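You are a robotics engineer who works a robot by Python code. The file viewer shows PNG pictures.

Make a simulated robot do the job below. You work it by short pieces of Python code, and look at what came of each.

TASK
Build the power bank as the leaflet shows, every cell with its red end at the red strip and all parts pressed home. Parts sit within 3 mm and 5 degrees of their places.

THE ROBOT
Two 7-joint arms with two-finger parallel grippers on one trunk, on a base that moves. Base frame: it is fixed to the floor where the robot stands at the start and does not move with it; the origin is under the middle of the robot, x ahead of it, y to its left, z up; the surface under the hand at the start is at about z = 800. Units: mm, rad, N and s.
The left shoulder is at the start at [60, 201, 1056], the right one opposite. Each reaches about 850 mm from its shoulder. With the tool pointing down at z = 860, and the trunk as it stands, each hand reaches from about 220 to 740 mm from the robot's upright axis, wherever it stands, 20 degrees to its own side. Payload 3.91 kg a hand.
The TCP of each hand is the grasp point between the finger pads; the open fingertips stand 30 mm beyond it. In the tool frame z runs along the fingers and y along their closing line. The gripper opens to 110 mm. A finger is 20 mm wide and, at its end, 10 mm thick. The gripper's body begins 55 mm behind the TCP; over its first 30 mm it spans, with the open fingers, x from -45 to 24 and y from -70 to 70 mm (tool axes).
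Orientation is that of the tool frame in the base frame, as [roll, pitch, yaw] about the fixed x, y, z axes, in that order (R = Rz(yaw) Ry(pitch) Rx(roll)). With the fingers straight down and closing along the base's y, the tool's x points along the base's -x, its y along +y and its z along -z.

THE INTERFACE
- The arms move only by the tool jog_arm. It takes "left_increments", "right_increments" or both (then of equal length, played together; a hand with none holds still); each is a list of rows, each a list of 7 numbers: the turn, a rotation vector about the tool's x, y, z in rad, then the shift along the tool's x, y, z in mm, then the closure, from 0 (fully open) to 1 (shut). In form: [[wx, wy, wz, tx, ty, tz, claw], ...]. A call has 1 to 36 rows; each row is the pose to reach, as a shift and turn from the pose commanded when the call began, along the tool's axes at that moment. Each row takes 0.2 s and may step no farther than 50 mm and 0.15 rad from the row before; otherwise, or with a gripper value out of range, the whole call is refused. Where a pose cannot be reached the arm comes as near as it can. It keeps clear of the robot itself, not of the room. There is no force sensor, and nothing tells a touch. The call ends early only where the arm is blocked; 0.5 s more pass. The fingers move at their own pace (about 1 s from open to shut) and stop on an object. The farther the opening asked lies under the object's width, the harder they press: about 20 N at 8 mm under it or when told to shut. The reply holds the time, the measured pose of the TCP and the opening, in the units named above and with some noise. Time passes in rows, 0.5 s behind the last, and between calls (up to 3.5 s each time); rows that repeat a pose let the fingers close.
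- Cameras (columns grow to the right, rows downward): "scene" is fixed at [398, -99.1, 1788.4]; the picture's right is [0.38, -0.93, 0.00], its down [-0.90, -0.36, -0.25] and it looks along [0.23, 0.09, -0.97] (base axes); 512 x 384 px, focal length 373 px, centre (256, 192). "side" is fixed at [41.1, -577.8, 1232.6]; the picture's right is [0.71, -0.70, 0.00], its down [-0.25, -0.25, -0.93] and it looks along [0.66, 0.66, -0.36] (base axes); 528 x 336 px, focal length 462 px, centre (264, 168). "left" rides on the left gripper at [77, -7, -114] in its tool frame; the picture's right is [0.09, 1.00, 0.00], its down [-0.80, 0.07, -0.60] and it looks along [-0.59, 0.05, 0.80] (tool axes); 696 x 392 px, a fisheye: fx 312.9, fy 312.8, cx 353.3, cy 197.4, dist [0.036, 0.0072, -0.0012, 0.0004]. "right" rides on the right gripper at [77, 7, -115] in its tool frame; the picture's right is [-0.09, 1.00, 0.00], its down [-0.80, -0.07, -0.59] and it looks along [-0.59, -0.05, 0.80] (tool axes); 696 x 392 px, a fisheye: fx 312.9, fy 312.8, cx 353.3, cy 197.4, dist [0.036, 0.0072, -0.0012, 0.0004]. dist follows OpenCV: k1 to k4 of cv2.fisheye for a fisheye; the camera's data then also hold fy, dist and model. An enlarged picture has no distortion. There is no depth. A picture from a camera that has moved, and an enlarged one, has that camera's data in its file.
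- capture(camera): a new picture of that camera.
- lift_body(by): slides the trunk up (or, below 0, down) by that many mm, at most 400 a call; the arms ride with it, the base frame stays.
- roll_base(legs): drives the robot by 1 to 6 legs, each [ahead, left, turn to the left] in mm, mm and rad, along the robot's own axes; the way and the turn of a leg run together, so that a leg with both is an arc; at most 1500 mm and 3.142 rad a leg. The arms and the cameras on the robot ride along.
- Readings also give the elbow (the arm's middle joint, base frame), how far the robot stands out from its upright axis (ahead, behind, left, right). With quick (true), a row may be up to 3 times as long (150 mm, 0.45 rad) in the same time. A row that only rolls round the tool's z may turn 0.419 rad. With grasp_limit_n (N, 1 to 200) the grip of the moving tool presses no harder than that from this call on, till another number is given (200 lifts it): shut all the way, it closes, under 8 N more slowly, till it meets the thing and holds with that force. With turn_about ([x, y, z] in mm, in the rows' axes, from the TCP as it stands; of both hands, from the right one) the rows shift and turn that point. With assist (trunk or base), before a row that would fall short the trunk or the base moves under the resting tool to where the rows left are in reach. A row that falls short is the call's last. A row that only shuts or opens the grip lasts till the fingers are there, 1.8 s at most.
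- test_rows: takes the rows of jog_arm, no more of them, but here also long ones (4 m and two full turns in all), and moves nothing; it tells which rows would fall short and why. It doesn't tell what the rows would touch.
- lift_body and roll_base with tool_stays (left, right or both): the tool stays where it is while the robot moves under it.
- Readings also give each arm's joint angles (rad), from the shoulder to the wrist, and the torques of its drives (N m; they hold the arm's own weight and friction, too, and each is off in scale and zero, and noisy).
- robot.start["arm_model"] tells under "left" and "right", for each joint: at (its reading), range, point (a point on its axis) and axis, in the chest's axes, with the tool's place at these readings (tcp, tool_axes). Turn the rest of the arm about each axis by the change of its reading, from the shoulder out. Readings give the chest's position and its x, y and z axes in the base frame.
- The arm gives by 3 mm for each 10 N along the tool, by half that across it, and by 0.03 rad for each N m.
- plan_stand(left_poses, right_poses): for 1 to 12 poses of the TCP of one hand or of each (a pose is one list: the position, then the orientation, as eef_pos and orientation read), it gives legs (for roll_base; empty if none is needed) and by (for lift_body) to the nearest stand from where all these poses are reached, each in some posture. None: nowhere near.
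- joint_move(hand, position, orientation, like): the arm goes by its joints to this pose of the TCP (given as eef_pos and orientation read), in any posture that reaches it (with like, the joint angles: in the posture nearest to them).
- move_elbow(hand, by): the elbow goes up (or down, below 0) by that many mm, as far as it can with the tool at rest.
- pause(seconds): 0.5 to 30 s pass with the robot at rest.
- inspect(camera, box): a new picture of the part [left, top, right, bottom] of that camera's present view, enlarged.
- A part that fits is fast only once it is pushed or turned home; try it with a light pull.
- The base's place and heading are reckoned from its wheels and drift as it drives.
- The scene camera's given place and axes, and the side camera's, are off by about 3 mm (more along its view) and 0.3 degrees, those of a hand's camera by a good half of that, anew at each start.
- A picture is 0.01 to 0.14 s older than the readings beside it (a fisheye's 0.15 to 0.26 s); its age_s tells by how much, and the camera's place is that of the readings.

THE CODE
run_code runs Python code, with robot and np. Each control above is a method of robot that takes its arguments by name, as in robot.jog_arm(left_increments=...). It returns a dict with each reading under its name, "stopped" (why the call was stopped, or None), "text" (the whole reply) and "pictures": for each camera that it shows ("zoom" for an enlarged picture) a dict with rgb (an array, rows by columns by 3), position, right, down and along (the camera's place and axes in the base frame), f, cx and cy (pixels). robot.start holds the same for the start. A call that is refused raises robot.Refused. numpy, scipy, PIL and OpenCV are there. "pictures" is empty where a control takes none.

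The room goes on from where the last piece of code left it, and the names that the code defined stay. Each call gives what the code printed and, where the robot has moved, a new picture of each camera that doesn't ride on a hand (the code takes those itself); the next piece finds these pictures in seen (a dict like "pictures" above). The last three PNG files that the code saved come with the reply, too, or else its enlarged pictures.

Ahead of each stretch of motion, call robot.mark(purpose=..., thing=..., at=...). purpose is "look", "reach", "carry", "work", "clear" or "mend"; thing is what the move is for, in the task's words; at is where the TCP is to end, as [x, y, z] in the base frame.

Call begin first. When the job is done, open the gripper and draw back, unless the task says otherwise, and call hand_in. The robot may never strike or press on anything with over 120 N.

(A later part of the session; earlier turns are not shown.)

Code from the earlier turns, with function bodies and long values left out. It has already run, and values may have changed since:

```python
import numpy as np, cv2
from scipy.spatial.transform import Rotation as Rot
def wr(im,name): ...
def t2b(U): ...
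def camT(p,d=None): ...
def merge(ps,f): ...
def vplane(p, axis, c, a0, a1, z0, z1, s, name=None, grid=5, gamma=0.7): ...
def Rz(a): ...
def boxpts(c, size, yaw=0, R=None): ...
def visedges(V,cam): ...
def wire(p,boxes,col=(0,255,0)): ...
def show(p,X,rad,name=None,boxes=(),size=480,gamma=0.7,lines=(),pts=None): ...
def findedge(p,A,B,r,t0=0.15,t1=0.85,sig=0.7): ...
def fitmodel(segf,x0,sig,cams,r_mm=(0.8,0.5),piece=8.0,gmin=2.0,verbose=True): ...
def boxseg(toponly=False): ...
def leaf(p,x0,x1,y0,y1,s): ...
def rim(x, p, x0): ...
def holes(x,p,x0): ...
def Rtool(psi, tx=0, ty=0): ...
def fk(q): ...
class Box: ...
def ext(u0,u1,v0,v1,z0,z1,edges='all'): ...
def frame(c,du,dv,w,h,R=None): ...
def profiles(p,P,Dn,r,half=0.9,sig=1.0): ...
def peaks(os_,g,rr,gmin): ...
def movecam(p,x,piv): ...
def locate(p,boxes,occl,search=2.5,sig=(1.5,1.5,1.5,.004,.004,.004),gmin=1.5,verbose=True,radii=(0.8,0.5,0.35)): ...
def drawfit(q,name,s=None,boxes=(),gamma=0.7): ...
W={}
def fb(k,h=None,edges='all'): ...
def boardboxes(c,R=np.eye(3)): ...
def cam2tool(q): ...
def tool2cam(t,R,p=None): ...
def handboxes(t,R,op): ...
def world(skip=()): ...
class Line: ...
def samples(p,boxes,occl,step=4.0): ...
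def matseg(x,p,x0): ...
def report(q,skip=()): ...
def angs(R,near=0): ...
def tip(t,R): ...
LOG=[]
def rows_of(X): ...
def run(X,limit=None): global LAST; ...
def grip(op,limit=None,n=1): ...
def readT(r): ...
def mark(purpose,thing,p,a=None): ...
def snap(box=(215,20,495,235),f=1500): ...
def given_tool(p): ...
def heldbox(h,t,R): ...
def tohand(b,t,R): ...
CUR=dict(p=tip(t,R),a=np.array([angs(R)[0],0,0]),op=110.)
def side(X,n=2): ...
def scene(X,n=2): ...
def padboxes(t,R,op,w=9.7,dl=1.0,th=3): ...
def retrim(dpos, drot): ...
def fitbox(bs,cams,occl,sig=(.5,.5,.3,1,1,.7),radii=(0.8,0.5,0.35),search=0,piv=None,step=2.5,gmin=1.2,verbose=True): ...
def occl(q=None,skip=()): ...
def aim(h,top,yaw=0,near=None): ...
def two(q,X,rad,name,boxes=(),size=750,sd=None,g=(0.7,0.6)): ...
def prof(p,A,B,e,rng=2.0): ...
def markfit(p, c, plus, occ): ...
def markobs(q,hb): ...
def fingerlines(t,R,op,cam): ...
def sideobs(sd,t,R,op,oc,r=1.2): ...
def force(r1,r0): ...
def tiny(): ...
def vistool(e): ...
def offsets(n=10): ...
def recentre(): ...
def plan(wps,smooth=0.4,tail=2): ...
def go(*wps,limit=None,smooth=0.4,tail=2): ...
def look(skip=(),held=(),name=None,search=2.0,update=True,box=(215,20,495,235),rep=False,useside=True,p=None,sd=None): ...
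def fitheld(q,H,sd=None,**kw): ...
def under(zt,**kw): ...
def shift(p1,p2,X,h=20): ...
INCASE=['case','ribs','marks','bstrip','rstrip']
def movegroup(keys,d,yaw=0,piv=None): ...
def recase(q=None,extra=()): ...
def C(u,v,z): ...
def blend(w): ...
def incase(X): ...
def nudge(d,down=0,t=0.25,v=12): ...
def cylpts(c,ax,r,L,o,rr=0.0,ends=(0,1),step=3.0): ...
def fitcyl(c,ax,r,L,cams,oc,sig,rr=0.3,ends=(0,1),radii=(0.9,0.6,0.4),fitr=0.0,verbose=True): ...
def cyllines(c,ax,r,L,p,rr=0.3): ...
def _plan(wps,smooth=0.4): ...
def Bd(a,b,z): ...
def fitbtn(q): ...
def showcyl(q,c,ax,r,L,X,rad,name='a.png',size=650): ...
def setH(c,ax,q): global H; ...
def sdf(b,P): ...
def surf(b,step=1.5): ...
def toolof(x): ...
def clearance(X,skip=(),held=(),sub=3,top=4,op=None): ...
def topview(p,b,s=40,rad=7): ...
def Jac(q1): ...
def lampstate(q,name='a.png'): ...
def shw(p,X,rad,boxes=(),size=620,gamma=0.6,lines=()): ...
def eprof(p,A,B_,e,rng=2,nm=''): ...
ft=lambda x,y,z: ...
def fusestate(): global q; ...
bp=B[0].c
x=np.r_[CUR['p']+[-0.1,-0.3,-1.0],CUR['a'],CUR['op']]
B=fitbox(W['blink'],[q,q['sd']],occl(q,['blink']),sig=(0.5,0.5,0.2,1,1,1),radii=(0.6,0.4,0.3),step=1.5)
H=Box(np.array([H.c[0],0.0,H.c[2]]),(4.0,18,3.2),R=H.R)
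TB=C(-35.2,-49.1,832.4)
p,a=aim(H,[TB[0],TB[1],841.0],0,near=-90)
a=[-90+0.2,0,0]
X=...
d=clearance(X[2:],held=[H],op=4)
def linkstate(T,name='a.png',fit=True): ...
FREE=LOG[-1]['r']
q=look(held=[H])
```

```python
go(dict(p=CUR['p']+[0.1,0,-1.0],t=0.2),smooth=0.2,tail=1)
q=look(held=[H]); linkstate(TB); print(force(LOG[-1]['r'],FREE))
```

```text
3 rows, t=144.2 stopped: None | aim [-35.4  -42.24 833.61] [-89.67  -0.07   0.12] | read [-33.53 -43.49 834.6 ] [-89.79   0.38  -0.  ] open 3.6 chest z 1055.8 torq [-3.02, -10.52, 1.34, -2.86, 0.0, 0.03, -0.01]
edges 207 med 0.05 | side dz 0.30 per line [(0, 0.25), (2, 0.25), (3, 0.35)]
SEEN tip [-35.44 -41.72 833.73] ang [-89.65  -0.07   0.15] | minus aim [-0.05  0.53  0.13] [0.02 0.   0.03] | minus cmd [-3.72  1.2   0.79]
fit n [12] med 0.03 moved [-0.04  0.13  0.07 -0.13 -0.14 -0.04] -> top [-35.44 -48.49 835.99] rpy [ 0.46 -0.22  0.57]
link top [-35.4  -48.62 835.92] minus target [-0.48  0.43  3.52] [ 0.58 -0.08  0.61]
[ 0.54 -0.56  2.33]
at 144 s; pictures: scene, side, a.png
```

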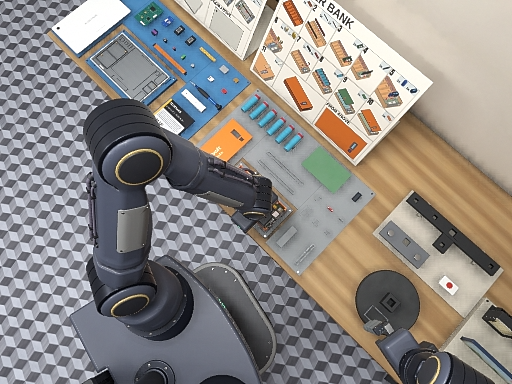

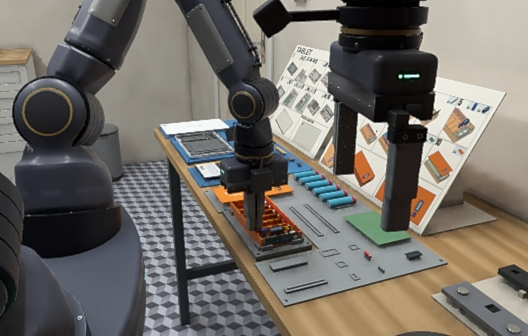

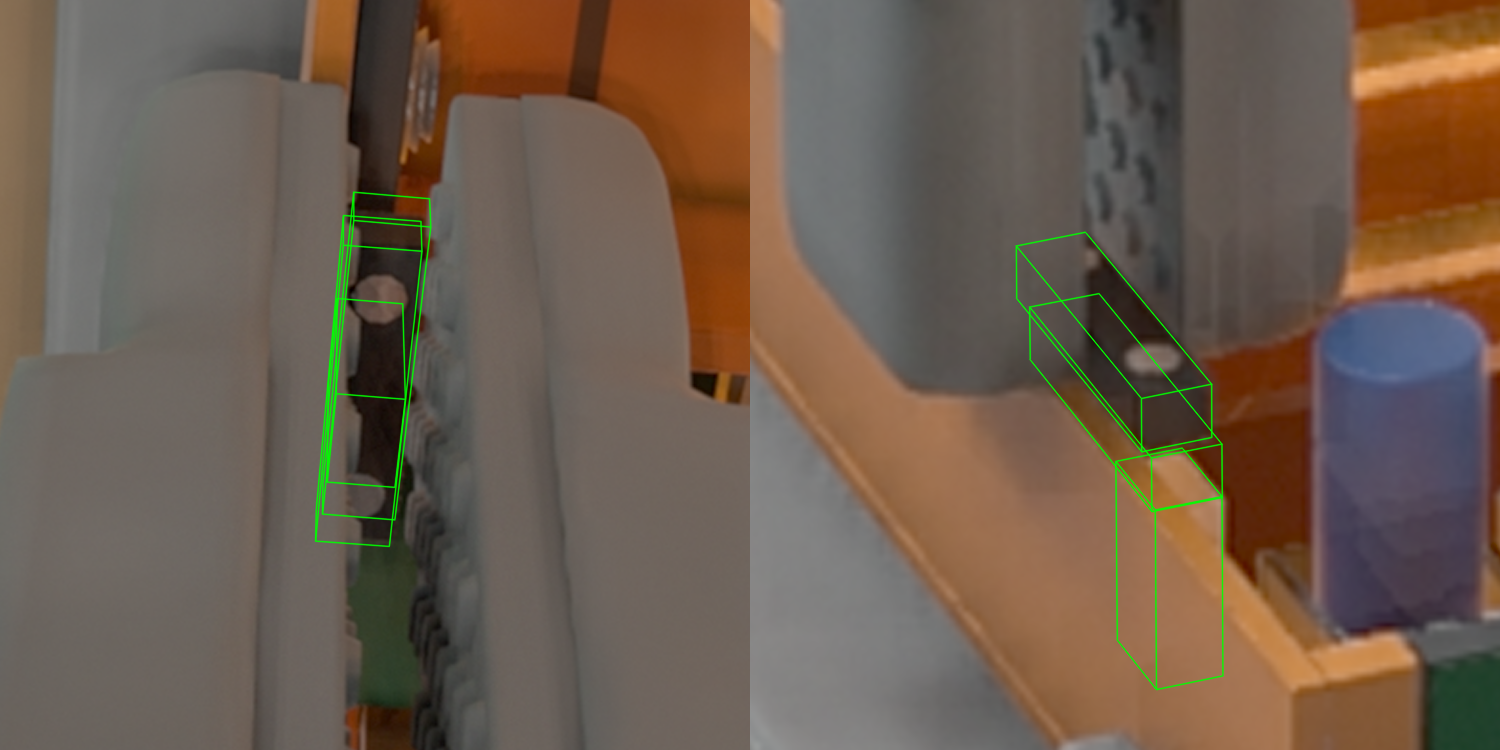

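```python
x0=np.r_[CUR['p'],CUR['a'],9.0]; x1=x0.copy(); x1[2]+=0.8
run(np.array([x0,x1]))
LB=Box(TB,(4,18,3.2),yaw=0.2)
q=look()
B=fitbox([LB],[q,q['sd']],occl(q),sig=(0.5,0.7,0.4,1,1,2),search=1.0,step=1.5)
two(q,TB,20,'a.png',boxes=[LB])
```

```text
2 rows, t=145.9 stopped: None | aim [-35.44 -41.72 834.53] [-89.65  -0.07   0.15] | read [-33.33 -43.94 834.4 ] [-89.84   0.38  -0.4 ] open 9.2 chest z 1055.8 torq [-3.45, -10.68, 1.38, -4.1, 0.03, -0.07, 0.01]
edges 210 med 0.05 | side dz 0.90 per line [(0, 0.5), (1, 0.65), (2, 0.75), (3, 1.0)]
SEEN tip [-35.44 -42.27 833.23] ang [-89.44  -0.07  -0.13] | minus aim [-0.   -0.55 -1.31] [ 0.21 -0.   -0.28] | minus cmd [-3.73  0.64 -0.52]
fit n [41, 18] med 0.05 moved [-0.35  0.69  0.68  0.89 -1.15 -1.37] -> top [-35.28 -48.37 833.08] rpy [ 0.9  -1.14 -1.18]
at 146 s; pictures: scene, side, a.png
```

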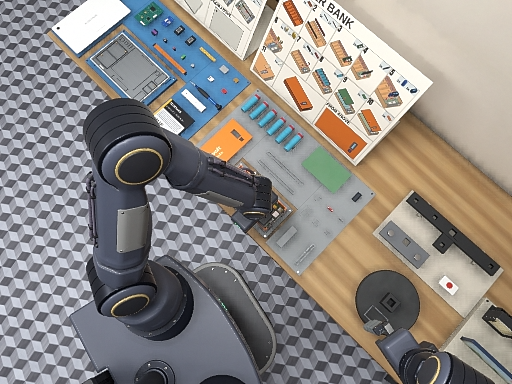

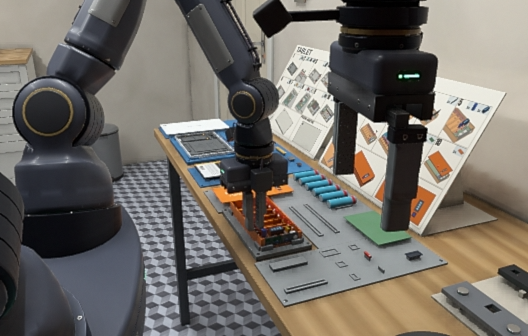

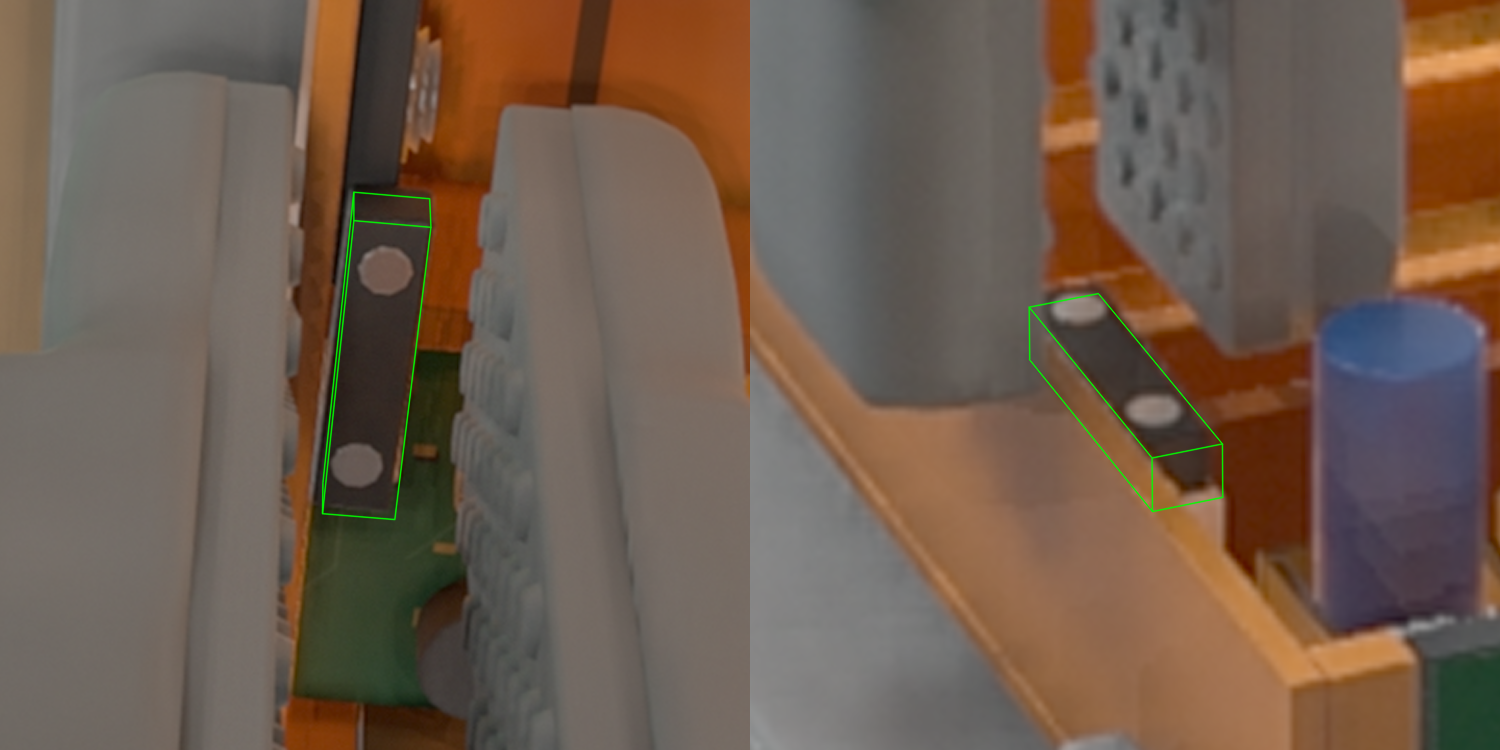

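```python
W['blinkS']=[Box(TB+[-0.35,0.5,0.1],(4,18,3.2),yaw=-0.8)]; INCASE.append('blinkS')
wall=C(-38.15,-45,833)[0]; print(wall)
pp=np.array([wall+1.1-4.6,-43.6,834.9])
mark('work','black link',[pp[0],pp[1],832.4],CUR['a'])
go(dict(p=CUR['p']+[-1,-0.2,1.6],v=15),dict(p=pp,v=20),smooth=0.2,tail=1)
q=look(); print('inner pad to wall',CUR['p'][0]+CUR['opm']/2-wall)
two(q,TB,20,'a.png',boxes=W['blinkS'])
```

```text
-37.88395094581041
4 rows, t=146.8 stopped: None | aim [-41.38 -43.6  834.9 ] [-89.44  -0.07  -0.13] | read [-38.33 -44.54 836.6 ] [-89.84   0.26  -0.4 ] open 8.8 chest z 1055.8 torq [-3.52, -10.34, 1.01, -3.19, 0.03, -0.01, 0.06]
edges 231 med 0.04 | side dz 0.10 per line [(0, 0.8), (1, 0.05), (2, 1.0), (3, 0.1)]
SEEN tip [-39.84 -42.91 835.35] ang [-89.5    0.01  -0.16] | minus aim [1.54 0.69 0.45] [-0.06  0.08 -0.03] | minus cmd [-2.18  1.27 -0.1 ]
inner pad to wall 2.4422564909262405
at 147 s; pictures: scene, side, a.png
```

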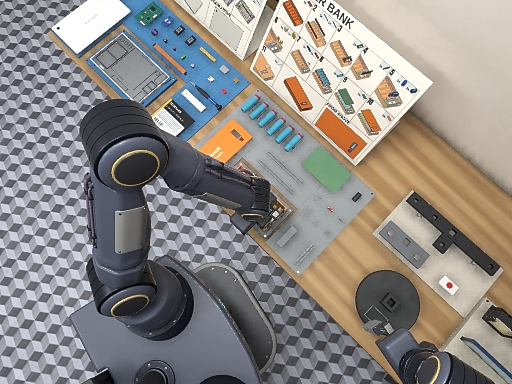

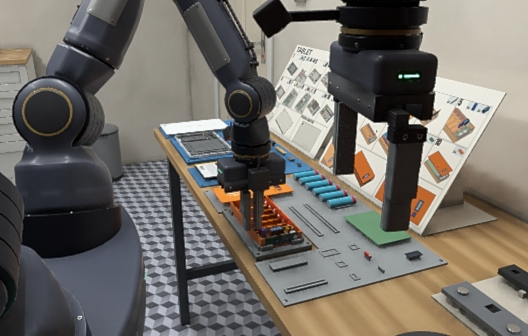

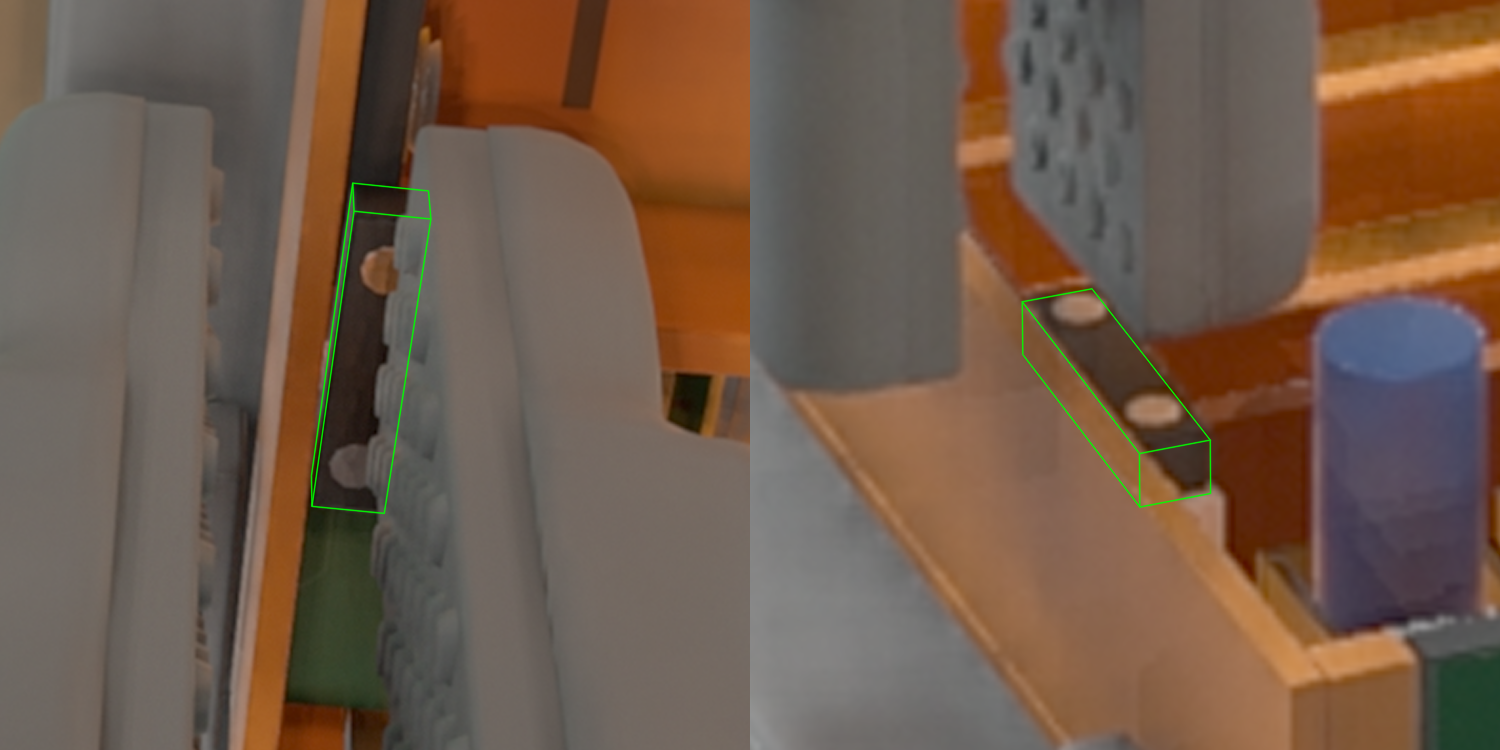

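```python
FREE=LOG[-1]['r']
nudge([-0.55,-0.4],1.9)
q=look(); print('inner pad to wall',CUR['p'][0]+CUR['opm']/2-wall, force(LOG[-1]['r'],FREE))
two(q,TB,20,'a.png',boxes=W['blinkS'])
```

```text
6 rows, t=148.1 stopped: None | aim [-40.39 -43.31 833.45] [-89.5    0.01  -0.16] | read [-38.37 -45.21 835.1 ] [-89.73   0.26  -0.4 ] open 8.8 chest z 1055.8 torq [-3.2, -10.7, 1.14, -3.42, 0.08, 0.04, -0.01]
edges 212 med 0.04 | side dz 0.30 per line [(0, -0.2), (1, 0.1), (2, 0.0), (3, 0.35)]
SEEN tip [-41.89 -43.64 834.17] ang [-89.41  -0.02  -0.17] | minus aim [-1.5  -0.33  0.72] [ 0.08 -0.03 -0.02] | minus cmd [-3.66  0.94  0.62]
inner pad to wall 0.3955690370618967 [-0.15 -0.48 -0.92]
at 148 s; pictures: scene, side, a.png
```

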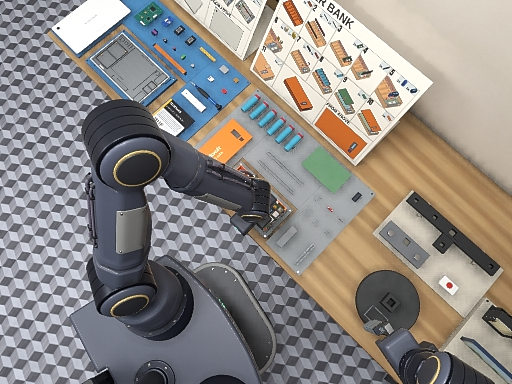

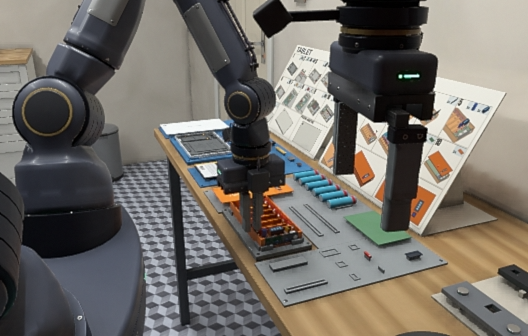

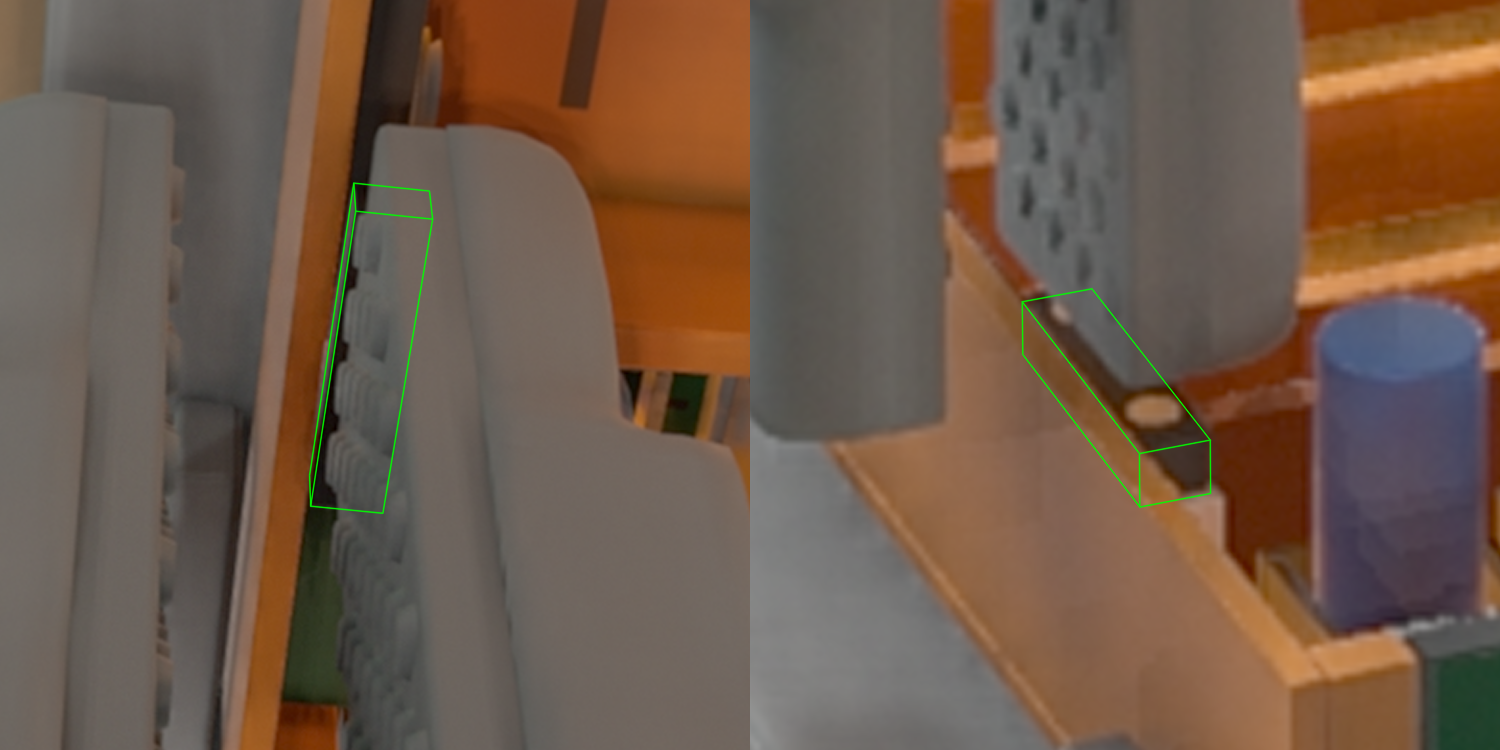

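```python
go(dict(p=CUR['p']+[0.25,0,-2],v=12),dict(p=[CUR['p'][0]+0.25,CUR['p'][1],822.3],v=22),smooth=0.2,tail=2)
q=under(832.2,search=1.5); print('inner pad to wall',tip(*q['tool'])[0]+CUR['opm']/2-wall)
two(q,TB,20,'a.png',boxes=W['blinkS'])
```

```text
7 rows, t=149.6 stopped: None | aim [-41.64 -43.64 822.3 ] [-89.41  -0.02  -0.17] | read [-37.59 -44.85 832.8 ] [-89.79  -0.32  -0.52] open 8.2 chest z 1056.6 torq [-0.58, -3.33, -0.67, -0.68, -0.04, -0.25, -0.06]
edges 211 med 0.04 | side dz 0.35 per line [(0, 0.35), (1, 0.3), (2, 0.35), (3, 0.35)]
SEEN tip [-41.06 -44.27 832.26] ang [-89.46  -0.29  -0.38] | minus aim [ 0.58 -0.64  0.06] [-0.05 -0.27 -0.2 ] | minus cmd [-3.05  0.3  10.58]
force [-1.66  0.24 26.44]
inner pad to wall 0.9209686735709326
at 150 s; pictures: scene, side, a.png
```

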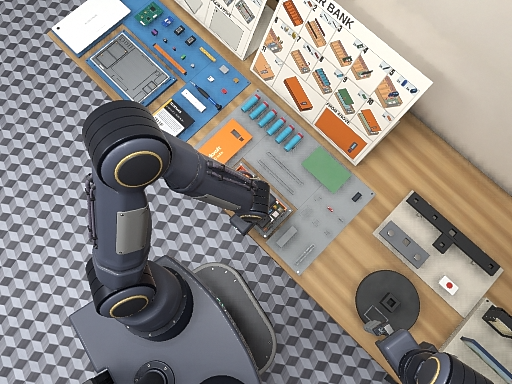

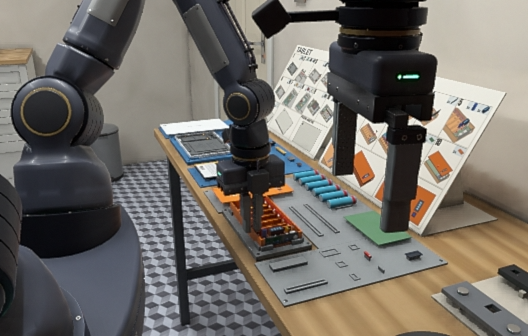

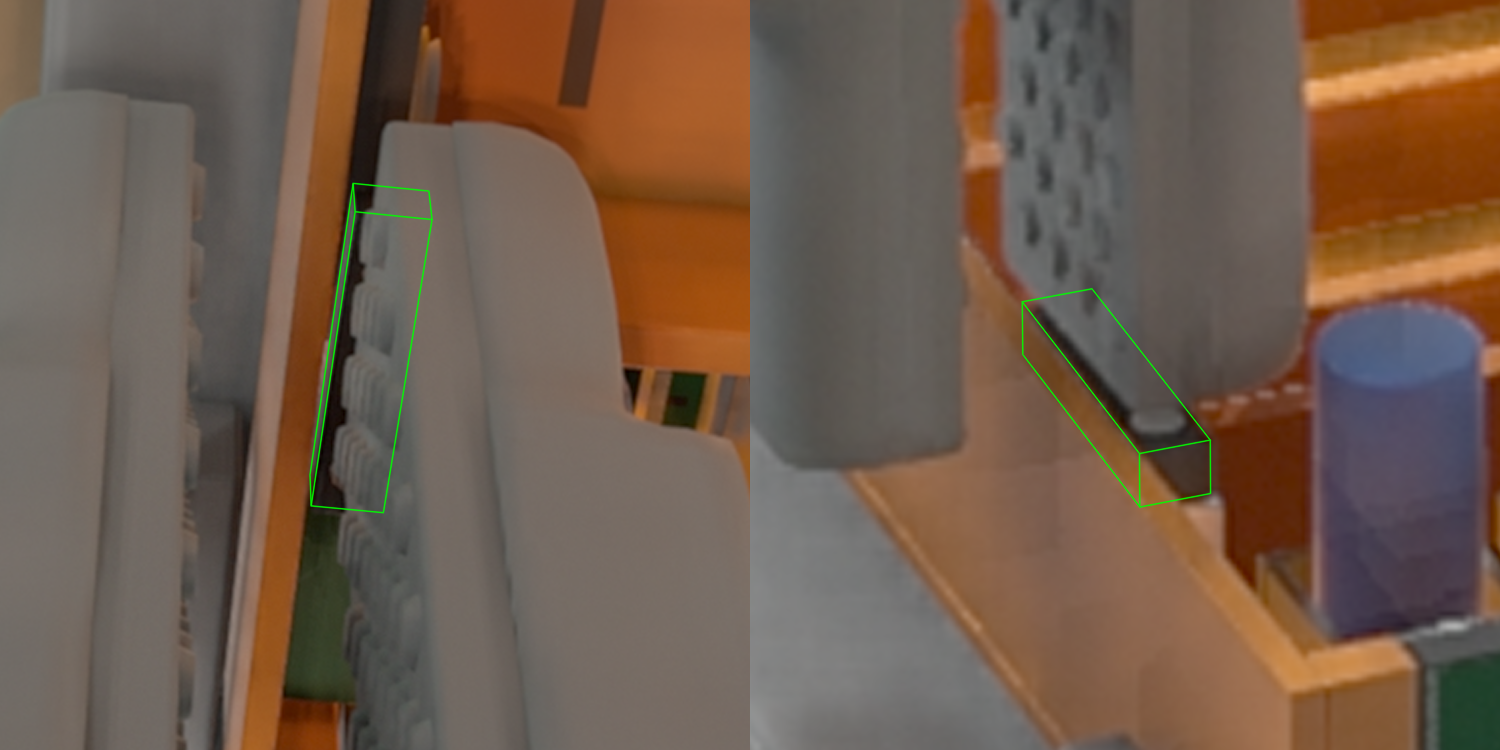

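```python
recentre()
bp=W['rlink'][0].c; hp_=bp+[0,3.5,0]
X=plan([dict(dz=28,v=70),dict(p=[-15,-60,855],op=9),dict(p=[70,-125,850],op=17,a=[-90,0,0]),dict(p=[hp_[0]-8,hp_[1]+6,838]),dict(p=[hp_[0],hp_[1],828],v=80),dict(p=[hp_[0],hp_[1],818.5],v=50)])
print(X[:,:3]); d=clearance(X[2:]); assert d>2.5
mark('reach','red link',[hp_[0],hp_[1],811.5],[-90,0,0])
run(X,limit=8)
q=look(skip=['rlink'],rep=True)
B=fitbox([Box(bp,(4.0,18,3.2))],[q,q['sd']],occl(q,['rlink']),sig=(0.7,0.7,0.2,0.05,0.05,2),search=1.5,step=1.5)
two(q,bp,18,'a.png',boxes=B)
recase()
sd=side(TB,n=4); sc=scene(TB,n=4)
Bb=fitbox([Box(C(-35.2,-49.1,832.4),(4,18,3.2),yaw=0.2)],[sd,sc],occl(None,['blinkS']),sig=(0.5,0.7,0.4,1,1,2),step=1.5)
wr(np.hstack([shw(p_,TB,22,Bb,size=600)[:590] for p_ in (sd,sc)]),'b.png')
```

```text
[[ -40.57  -43.56  825.11]
 [ -40.57  -43.56  834.5 ]
 [ -36.06  -46.46  846.02]
 [ -18.19  -58.61  852.77]
 [   8.97  -78.35  853.55]
 [  36.16  -99.12  851.99]
 [  63.4  -119.66  849.59]
 [  90.81 -139.4   844.64]
 [ 113.07 -154.99  836.88]
 [ 123.57 -162.49  827.79]
 [ 125.45 -163.9   820.81]
 [ 125.45 -163.9   818.5 ]
 [ 125.45 -163.9   818.5 ]
 [ 125.45 -163.9   818.5 ]]
clearance: [(('hand', 'rlink', 0), 8.0, 9), (('hand', 'btn', 0), 9.6, 0), (('hand', 'case', 1), 12.7, 0), (('hand', 'blinkS', 0), 13.6, 0)]
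14 rows, t=152.5 stopped: None | aim [ 125.45 -163.9   818.5 ] [-90.   0.   0.] | read [ 127.27 -165.51  819.9 ] [-90.19   0.26  -0.29] open 16.9 chest z 1055.7 torq [-5.76, -18.17, 2.13, -5.16, 0.01, -0.02, 0.04]
edges 197 med 0.05 | side dz 0.05 per line [(0, -0.4), (1, -0.1), (2, -0.3), (3, 0.3)]
SEEN tip [ 125.11 -163.77  818.86] ang [-90.12   0.22  -0.48] | minus aim [-0.34  0.13  0.36] [-0.12  0.22 -0.48] | minus cmd [-2.09  2.24  1.03]
win(24) [0.08 0.02]; pad(19) [-0.06  0.01]; nests(152) [ 0. -0.]
fit n [39, 26] med 0.08 moved [-0.02  0.09 -0.05  0.   -0.    0.06] -> top [ 125.43 -167.31  813.5 ] rpy [ 0.   -0.    0.06]
case at [0.4  0.23] yaw 0.03 moved [0.27 0.07]
fit n [21, 37] med 0.13 moved [-0.3  -0.06  0.14 -1.96  0.83 -2.44] -> top [-35.08 -48.95 832.54] rpy [-1.97  0.8  -2.26]
at 153 s; pictures: scene, side, a.png, b.png
```

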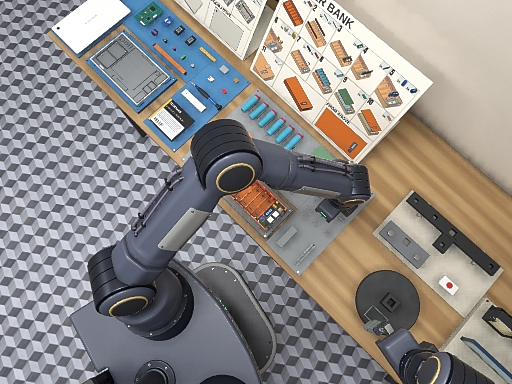

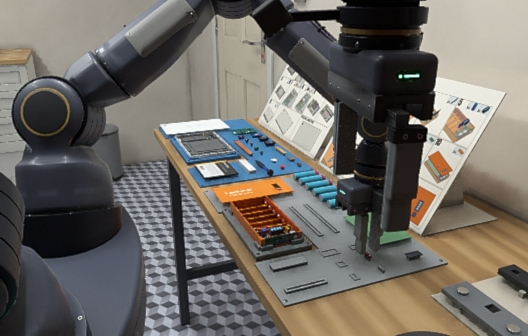

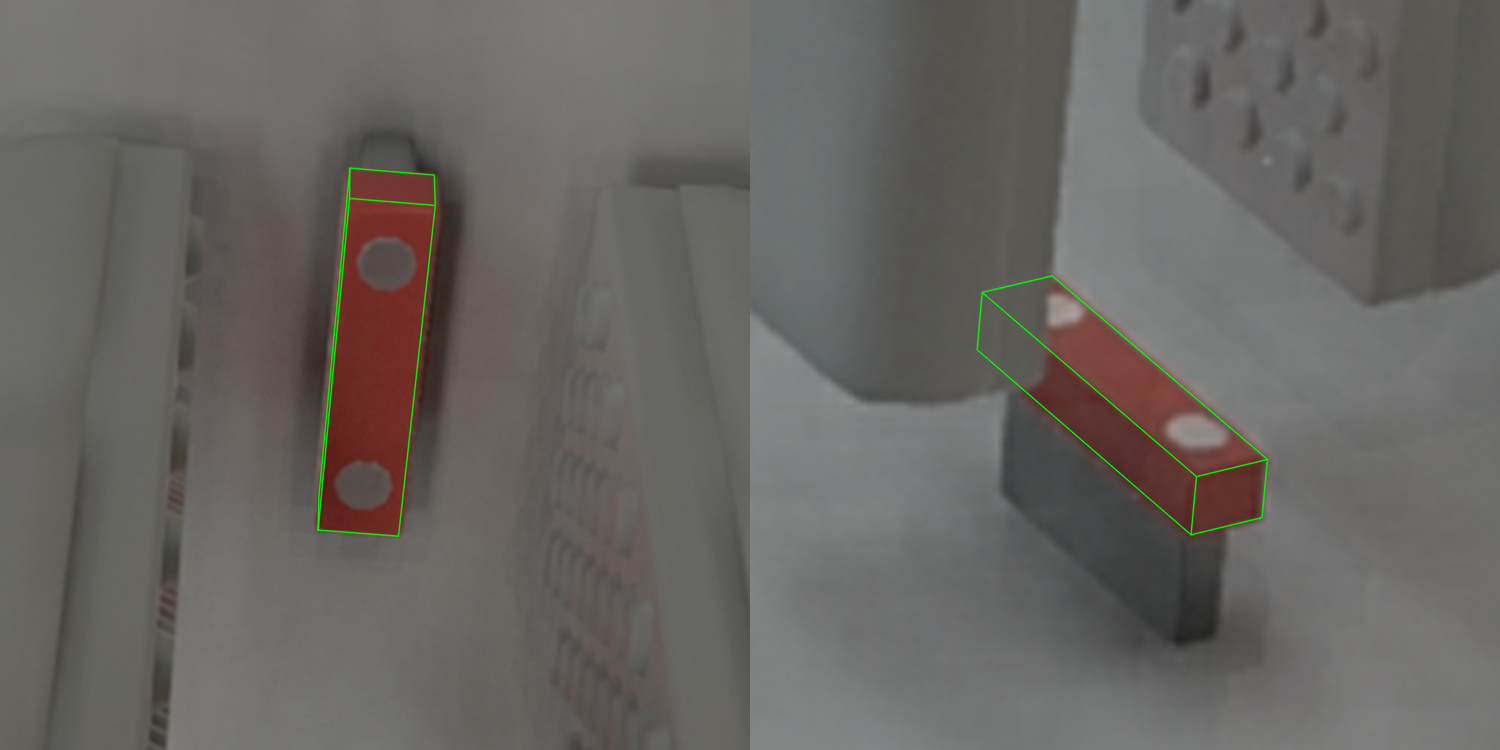

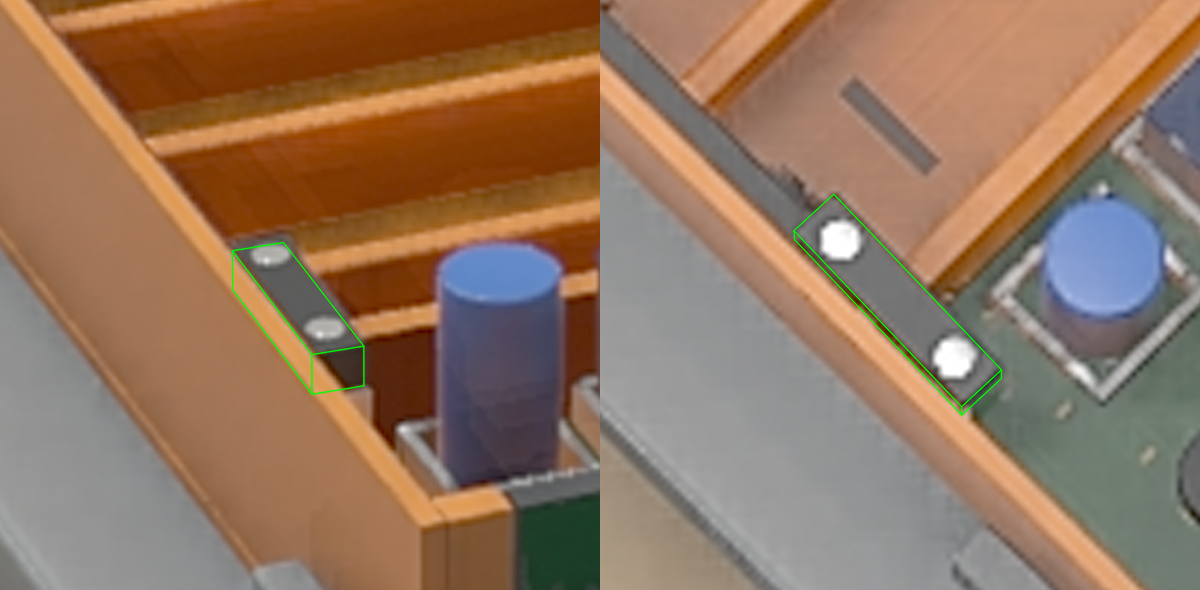

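```python
W['blinkS']=[Box(C(-35.45,-49.1,832.5),(4.4,18,3.2),yaw=-0.8)]
W['rlink']=[Box(B[0].c,(4.4,18,3.2),R=B[0].R)]; bp=B[0].c
X=plan([dict(p=[bp[0]+0.1,bp[1]+3.5,811.6],v=22)],smooth=0.2,tail=1)
run(np.vstack([X,np.r_[X[-1][:6],0]]),limit=8)
q=look(skip=['rlink'],rep=True)
B=fitbox(W['rlink'],[q,q['sd']],occl(q,['rlink']),sig=(0.5,0.5,0.2,1,1,1),radii=(0.6,0.4,0.3),step=1.5)
H=tohand(B[0],*q['tool']); print('in hand',H.c, Rot.from_matrix(H.R).as_euler('xyz',degrees=True))
two(q,bp,18,'a.png',boxes=B)
```

```text
5 rows, t=155.2 stopped: None | aim [ 125.53 -163.81  811.6 ] [-90.12   0.22  -0.48] | read [ 126.83 -166.48  812.3 ] [-90.24   0.26   0.29] open 4.0 chest z 1055.7 torq [-5.54, -18.55, 1.58, -4.98, 0.04, 0.12, -0.02]
edges 187 med 0.05 | side dz 0.50 per line [(0, 0.45), (1, -1.1), (2, 0.3), (3, 0.55)]
SEEN tip [ 125.45 -165.24  811.18] ang [-90.15   0.02  -0.05] | minus aim [-0.08 -1.42 -0.42] [-0.03 -0.2   0.43] | minus cmd [-2.18  0.76  0.62]
win(25) [0.08 0.03]; pad(18) [-0.05 -0.  ]; nests(142) [ 0. -0.]
fit n [6] med 0.05 moved [ 0.2  -0.55 -0.09  0.21 -0.05  0.34] -> top [ 125.63 -167.86  813.41] rpy [ 0.21 -0.05  0.41]
in hand [-2.62  0.18 27.78] [-179.74    0.08   89.44]
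at 155 s; pictures: scene, side, a.png
```

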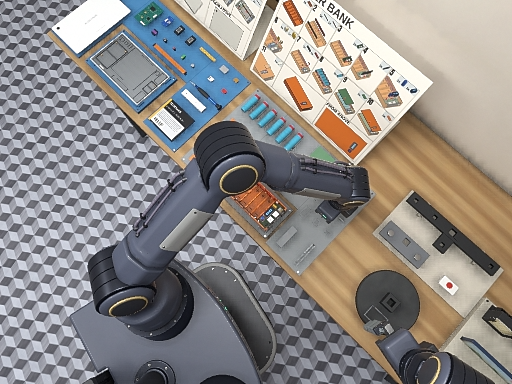

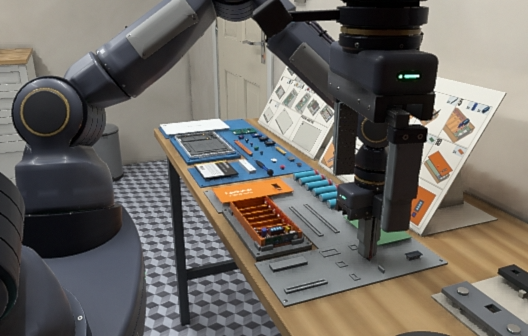

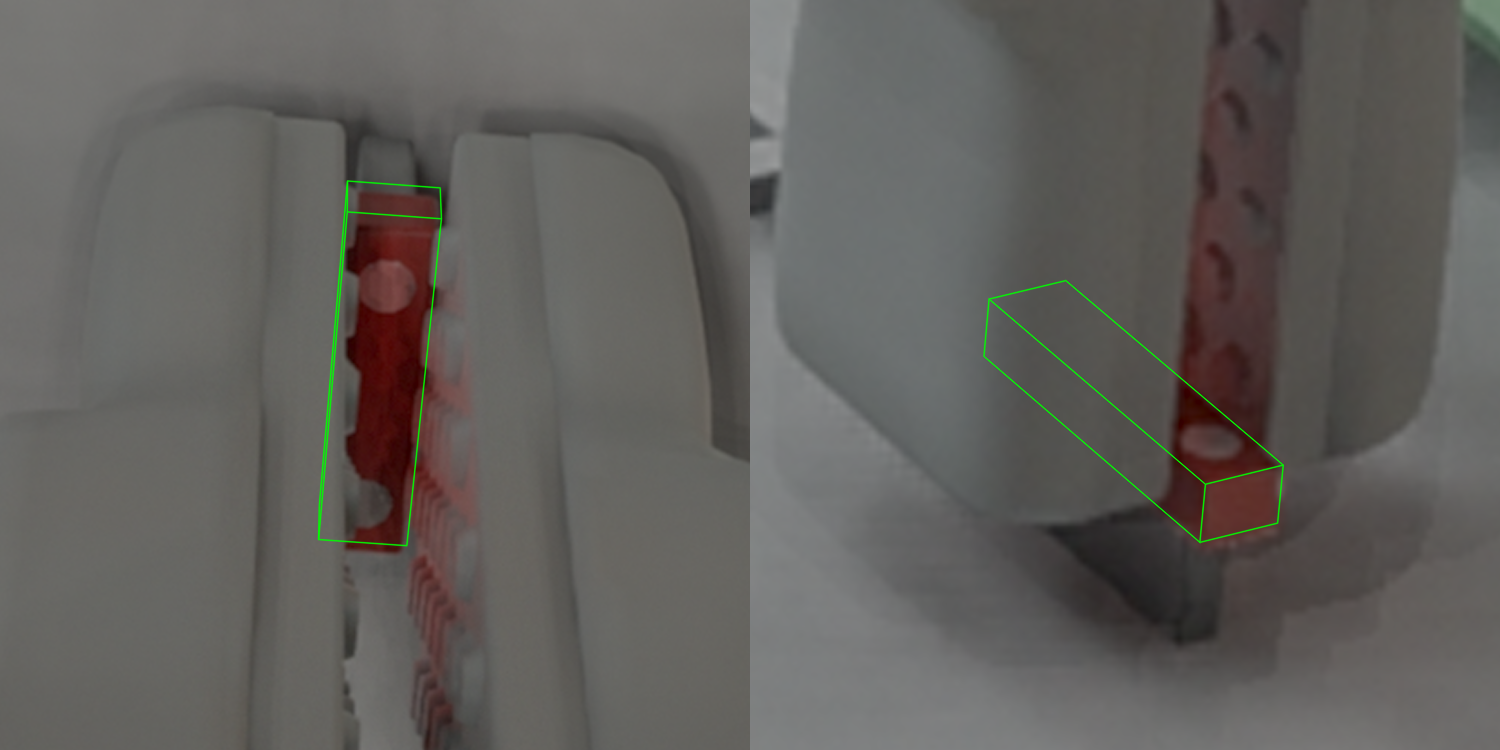

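```python
H=Box(np.array([-3.05,0.0,27.7]),(4.4,18,3.2),R=Rot.from_euler('xyz',[-179.8,0,89.8],degrees=True).as_matrix())
del W['rlink']
TR=C(35.25,-49.1,832.4); print(TR)
recentre()
p,a=aim(H,[TR[0],TR[1],840.5],0,near=-90); a=[-90+0.1,0,0]; print(p,a,CUR)
X=plan([dict(dz=22,v=70),dict(p=[85,-110,850],a=a),dict(p=[p[0]+7,p[1]-9,850]),dict(p=[p[0],p[1],844],v=70),dict(p=p,v=40)])
d=clearance(X[2:],held=[H],op=4); assert d>1.5
mark('carry','red link',[p[0],p[1],833.7],a)
run(X)
q=look(held=[H],rep=True); linkstate(TR)
```

```text
[ 35.67 -48.85 832.4 ]
[ 35.68 -45.81 838.19] [-89.9, 0, 0] {'p': array([ 125.07, -164.97,  811.17]), 'a': array([-90.02,   0.01,  -0.02]), 'op': 0.0, 'opm': 4.0}
clearance: [(('held', 'case', 0), 4.0, 7), (('hand', 'case', 0), 4.8, 7), (('hand', 'fuseS', 0), 7.8, 7), (('held', 'board', 3), 8.1, 7)]
11 rows, t=157.5 stopped: None | aim [ 35.68 -45.81 838.19] [-89.9   0.    0. ] | read [ 38.01 -45.5  839.1 ] [-90.24   0.26   0.29] open 4.0 chest z 1055.7 torq [-4.41, -13.08, 1.73, -4.34, 0.07, 0.09, 0.05]
edges 341 med 0.06 | side dz 0.45 per line [(0, 0.6), (2, 0.45), (3, 0.45)]
SEEN tip [ 35.82 -45.01 838.62] ang [-90.12   0.2    0.35] | minus aim [0.14 0.8  0.44] [-0.22  0.2   0.35] | minus cmd [-3.25  1.27  0.78]
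case(77) [-0.01  0.04]; marks(34) [-0.    0.09]; stands(107) [-0.01 -0.1 ]; bstrip(16) [ 0.03 -0.  ]; rstrip(18) [ 0. -0.]; board(33) [0.   0.03]; plate(20) [-0.   -0.05]; disp(18) [ 0.02 -0.08]; blinkS(16) [ 0.04 -0.04]
fit n [2, 7] med 0.07 moved [-0.11  0.01  0.13  0.13  0.02 -0.07] -> top [ 35.71 -48.06 841.04] rpy [0.68 0.22 0.01]
link top [ 35.82 -48.07 840.91] minus target [0.15 0.78 8.51] [0.55 0.2  0.09]
at 158 s; pictures: scene, side, a.png
```

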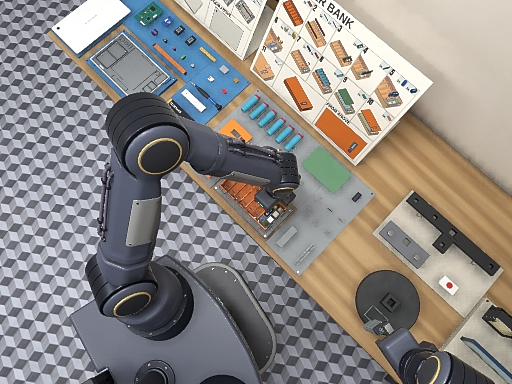

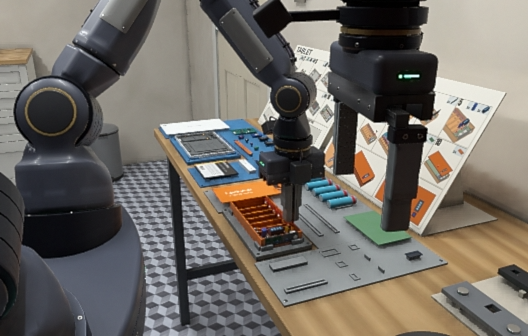

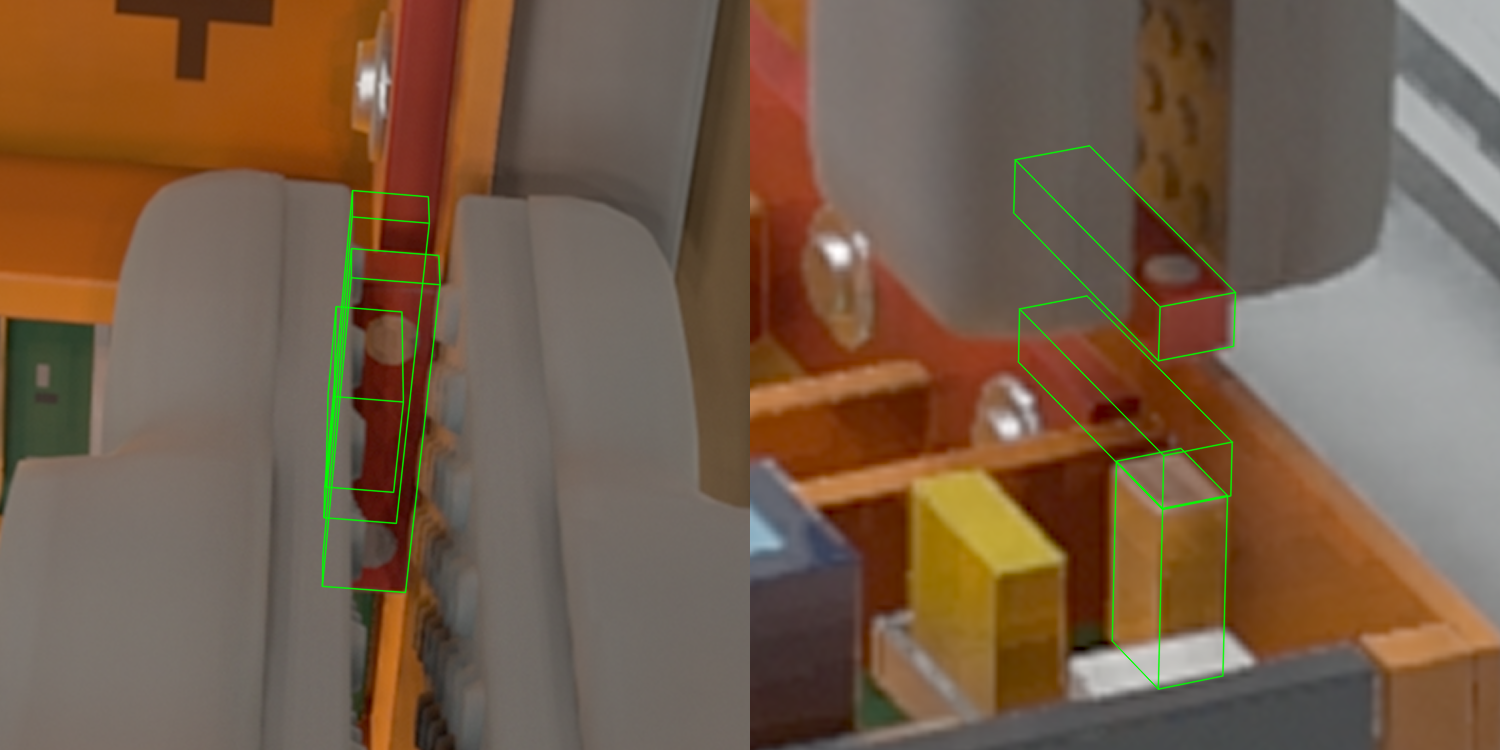

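```python
FREE=LOG[-1]['r']
nudge([0.0,-0.35],4.7)
q=look(held=[H]); linkstate(TR); print(force(LOG[-1]['r'],FREE))
```

```text
7 rows, t=159.0 stopped: None | aim [ 35.82 -45.36 833.92] [-90.12   0.2    0.35] | read [ 38.5  -46.16 833.8 ] [-90.24   0.26   0.29] open 4.0 chest z 1055.7 torq [-3.85, -12.5, 1.56, -4.12, 0.0, 0.02, -0.03]
edges 325 med 0.06 | side dz 0.40 per line [(0, 0.4), (2, -1.5), (3, 0.4)]
SEEN tip [ 35.61 -45.55 833.63] ang [-90.11   0.22   0.31] | minus aim [-0.21 -0.2  -0.3 ] [ 0.    0.03 -0.04] | minus cmd [-3.46  1.11  0.48]
fit n [2, 5] med 0.05 moved [-0.16 -0.15 -0.2   0.82  0.02 -0.17] -> top [ 35.45 -48.77 835.7 ] rpy [ 1.32  0.25 -0.08]
link top [ 35.61 -48.62 835.91] minus target [-0.06  0.24  3.51] [0.51 0.22 0.09]
[-0.26 -0.35  2.05]
at 159 s; pictures: scene, side, a.png
```

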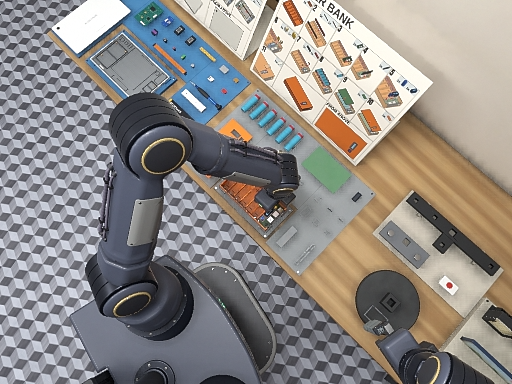

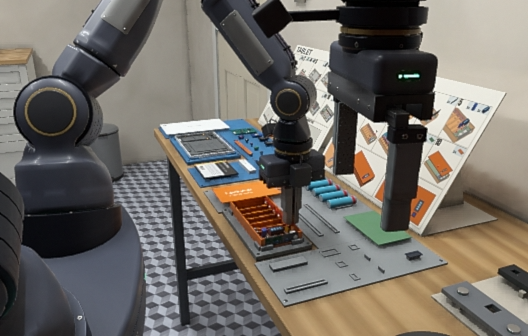

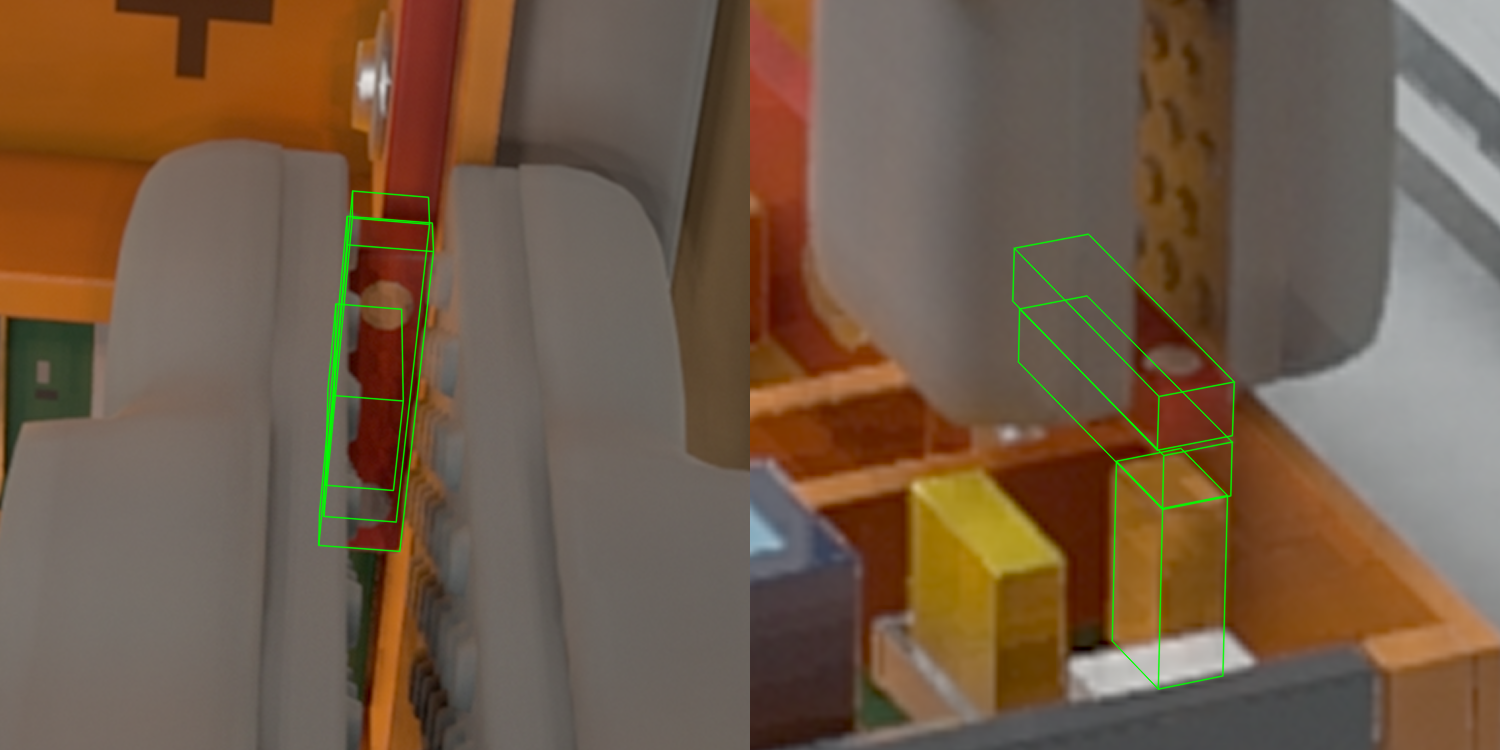

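```python
x0=np.r_[CUR['p'],CUR['a'],9.0]; x1=x0.copy(); x1[2]+=1.5
run(np.array([x0,x1]))
LR=Box(TR,(4.4,18,3.2),yaw=0.1)
q=look()
B=fitbox([LR],[q,q['sd']],occl(q),sig=(0.5,0.7,0.3,1,1,2),search=1.0,step=1.5)
two(q,TR,20,'a.png',boxes=[LR])
```

```text
2 rows, t=160.4 stopped: None | aim [ 35.61 -45.55 835.13] [-90.11   0.22   0.31] | read [ 38.73 -47.47 835.  ] [-90.19   0.44   0.23] open 10.0 chest z 1055.7 torq [-4.32, -12.9, 1.5, -4.64, -0.04, -0.02, 0.02]
edges 356 med 0.06 | side dz 0.15 per line [(0, 0.05), (1, 0.2), (2, -0.2), (3, -0.05)]
SEEN tip [ 36.1  -45.23 835.04] ang [-90.12   0.4    0.31] | minus aim [ 0.49  0.32 -0.09] [-0.01  0.18  0.  ] | minus cmd [-2.97  1.42  0.39]
fit n [18, 10] med 0.09 moved [ 1.22 -0.39  0.4  -0.77 -0.3  -1.42] -> top [ 36.89 -49.25 832.8 ] rpy [-0.76 -0.3  -1.32]
at 160 s; pictures: scene, side, a.png
```

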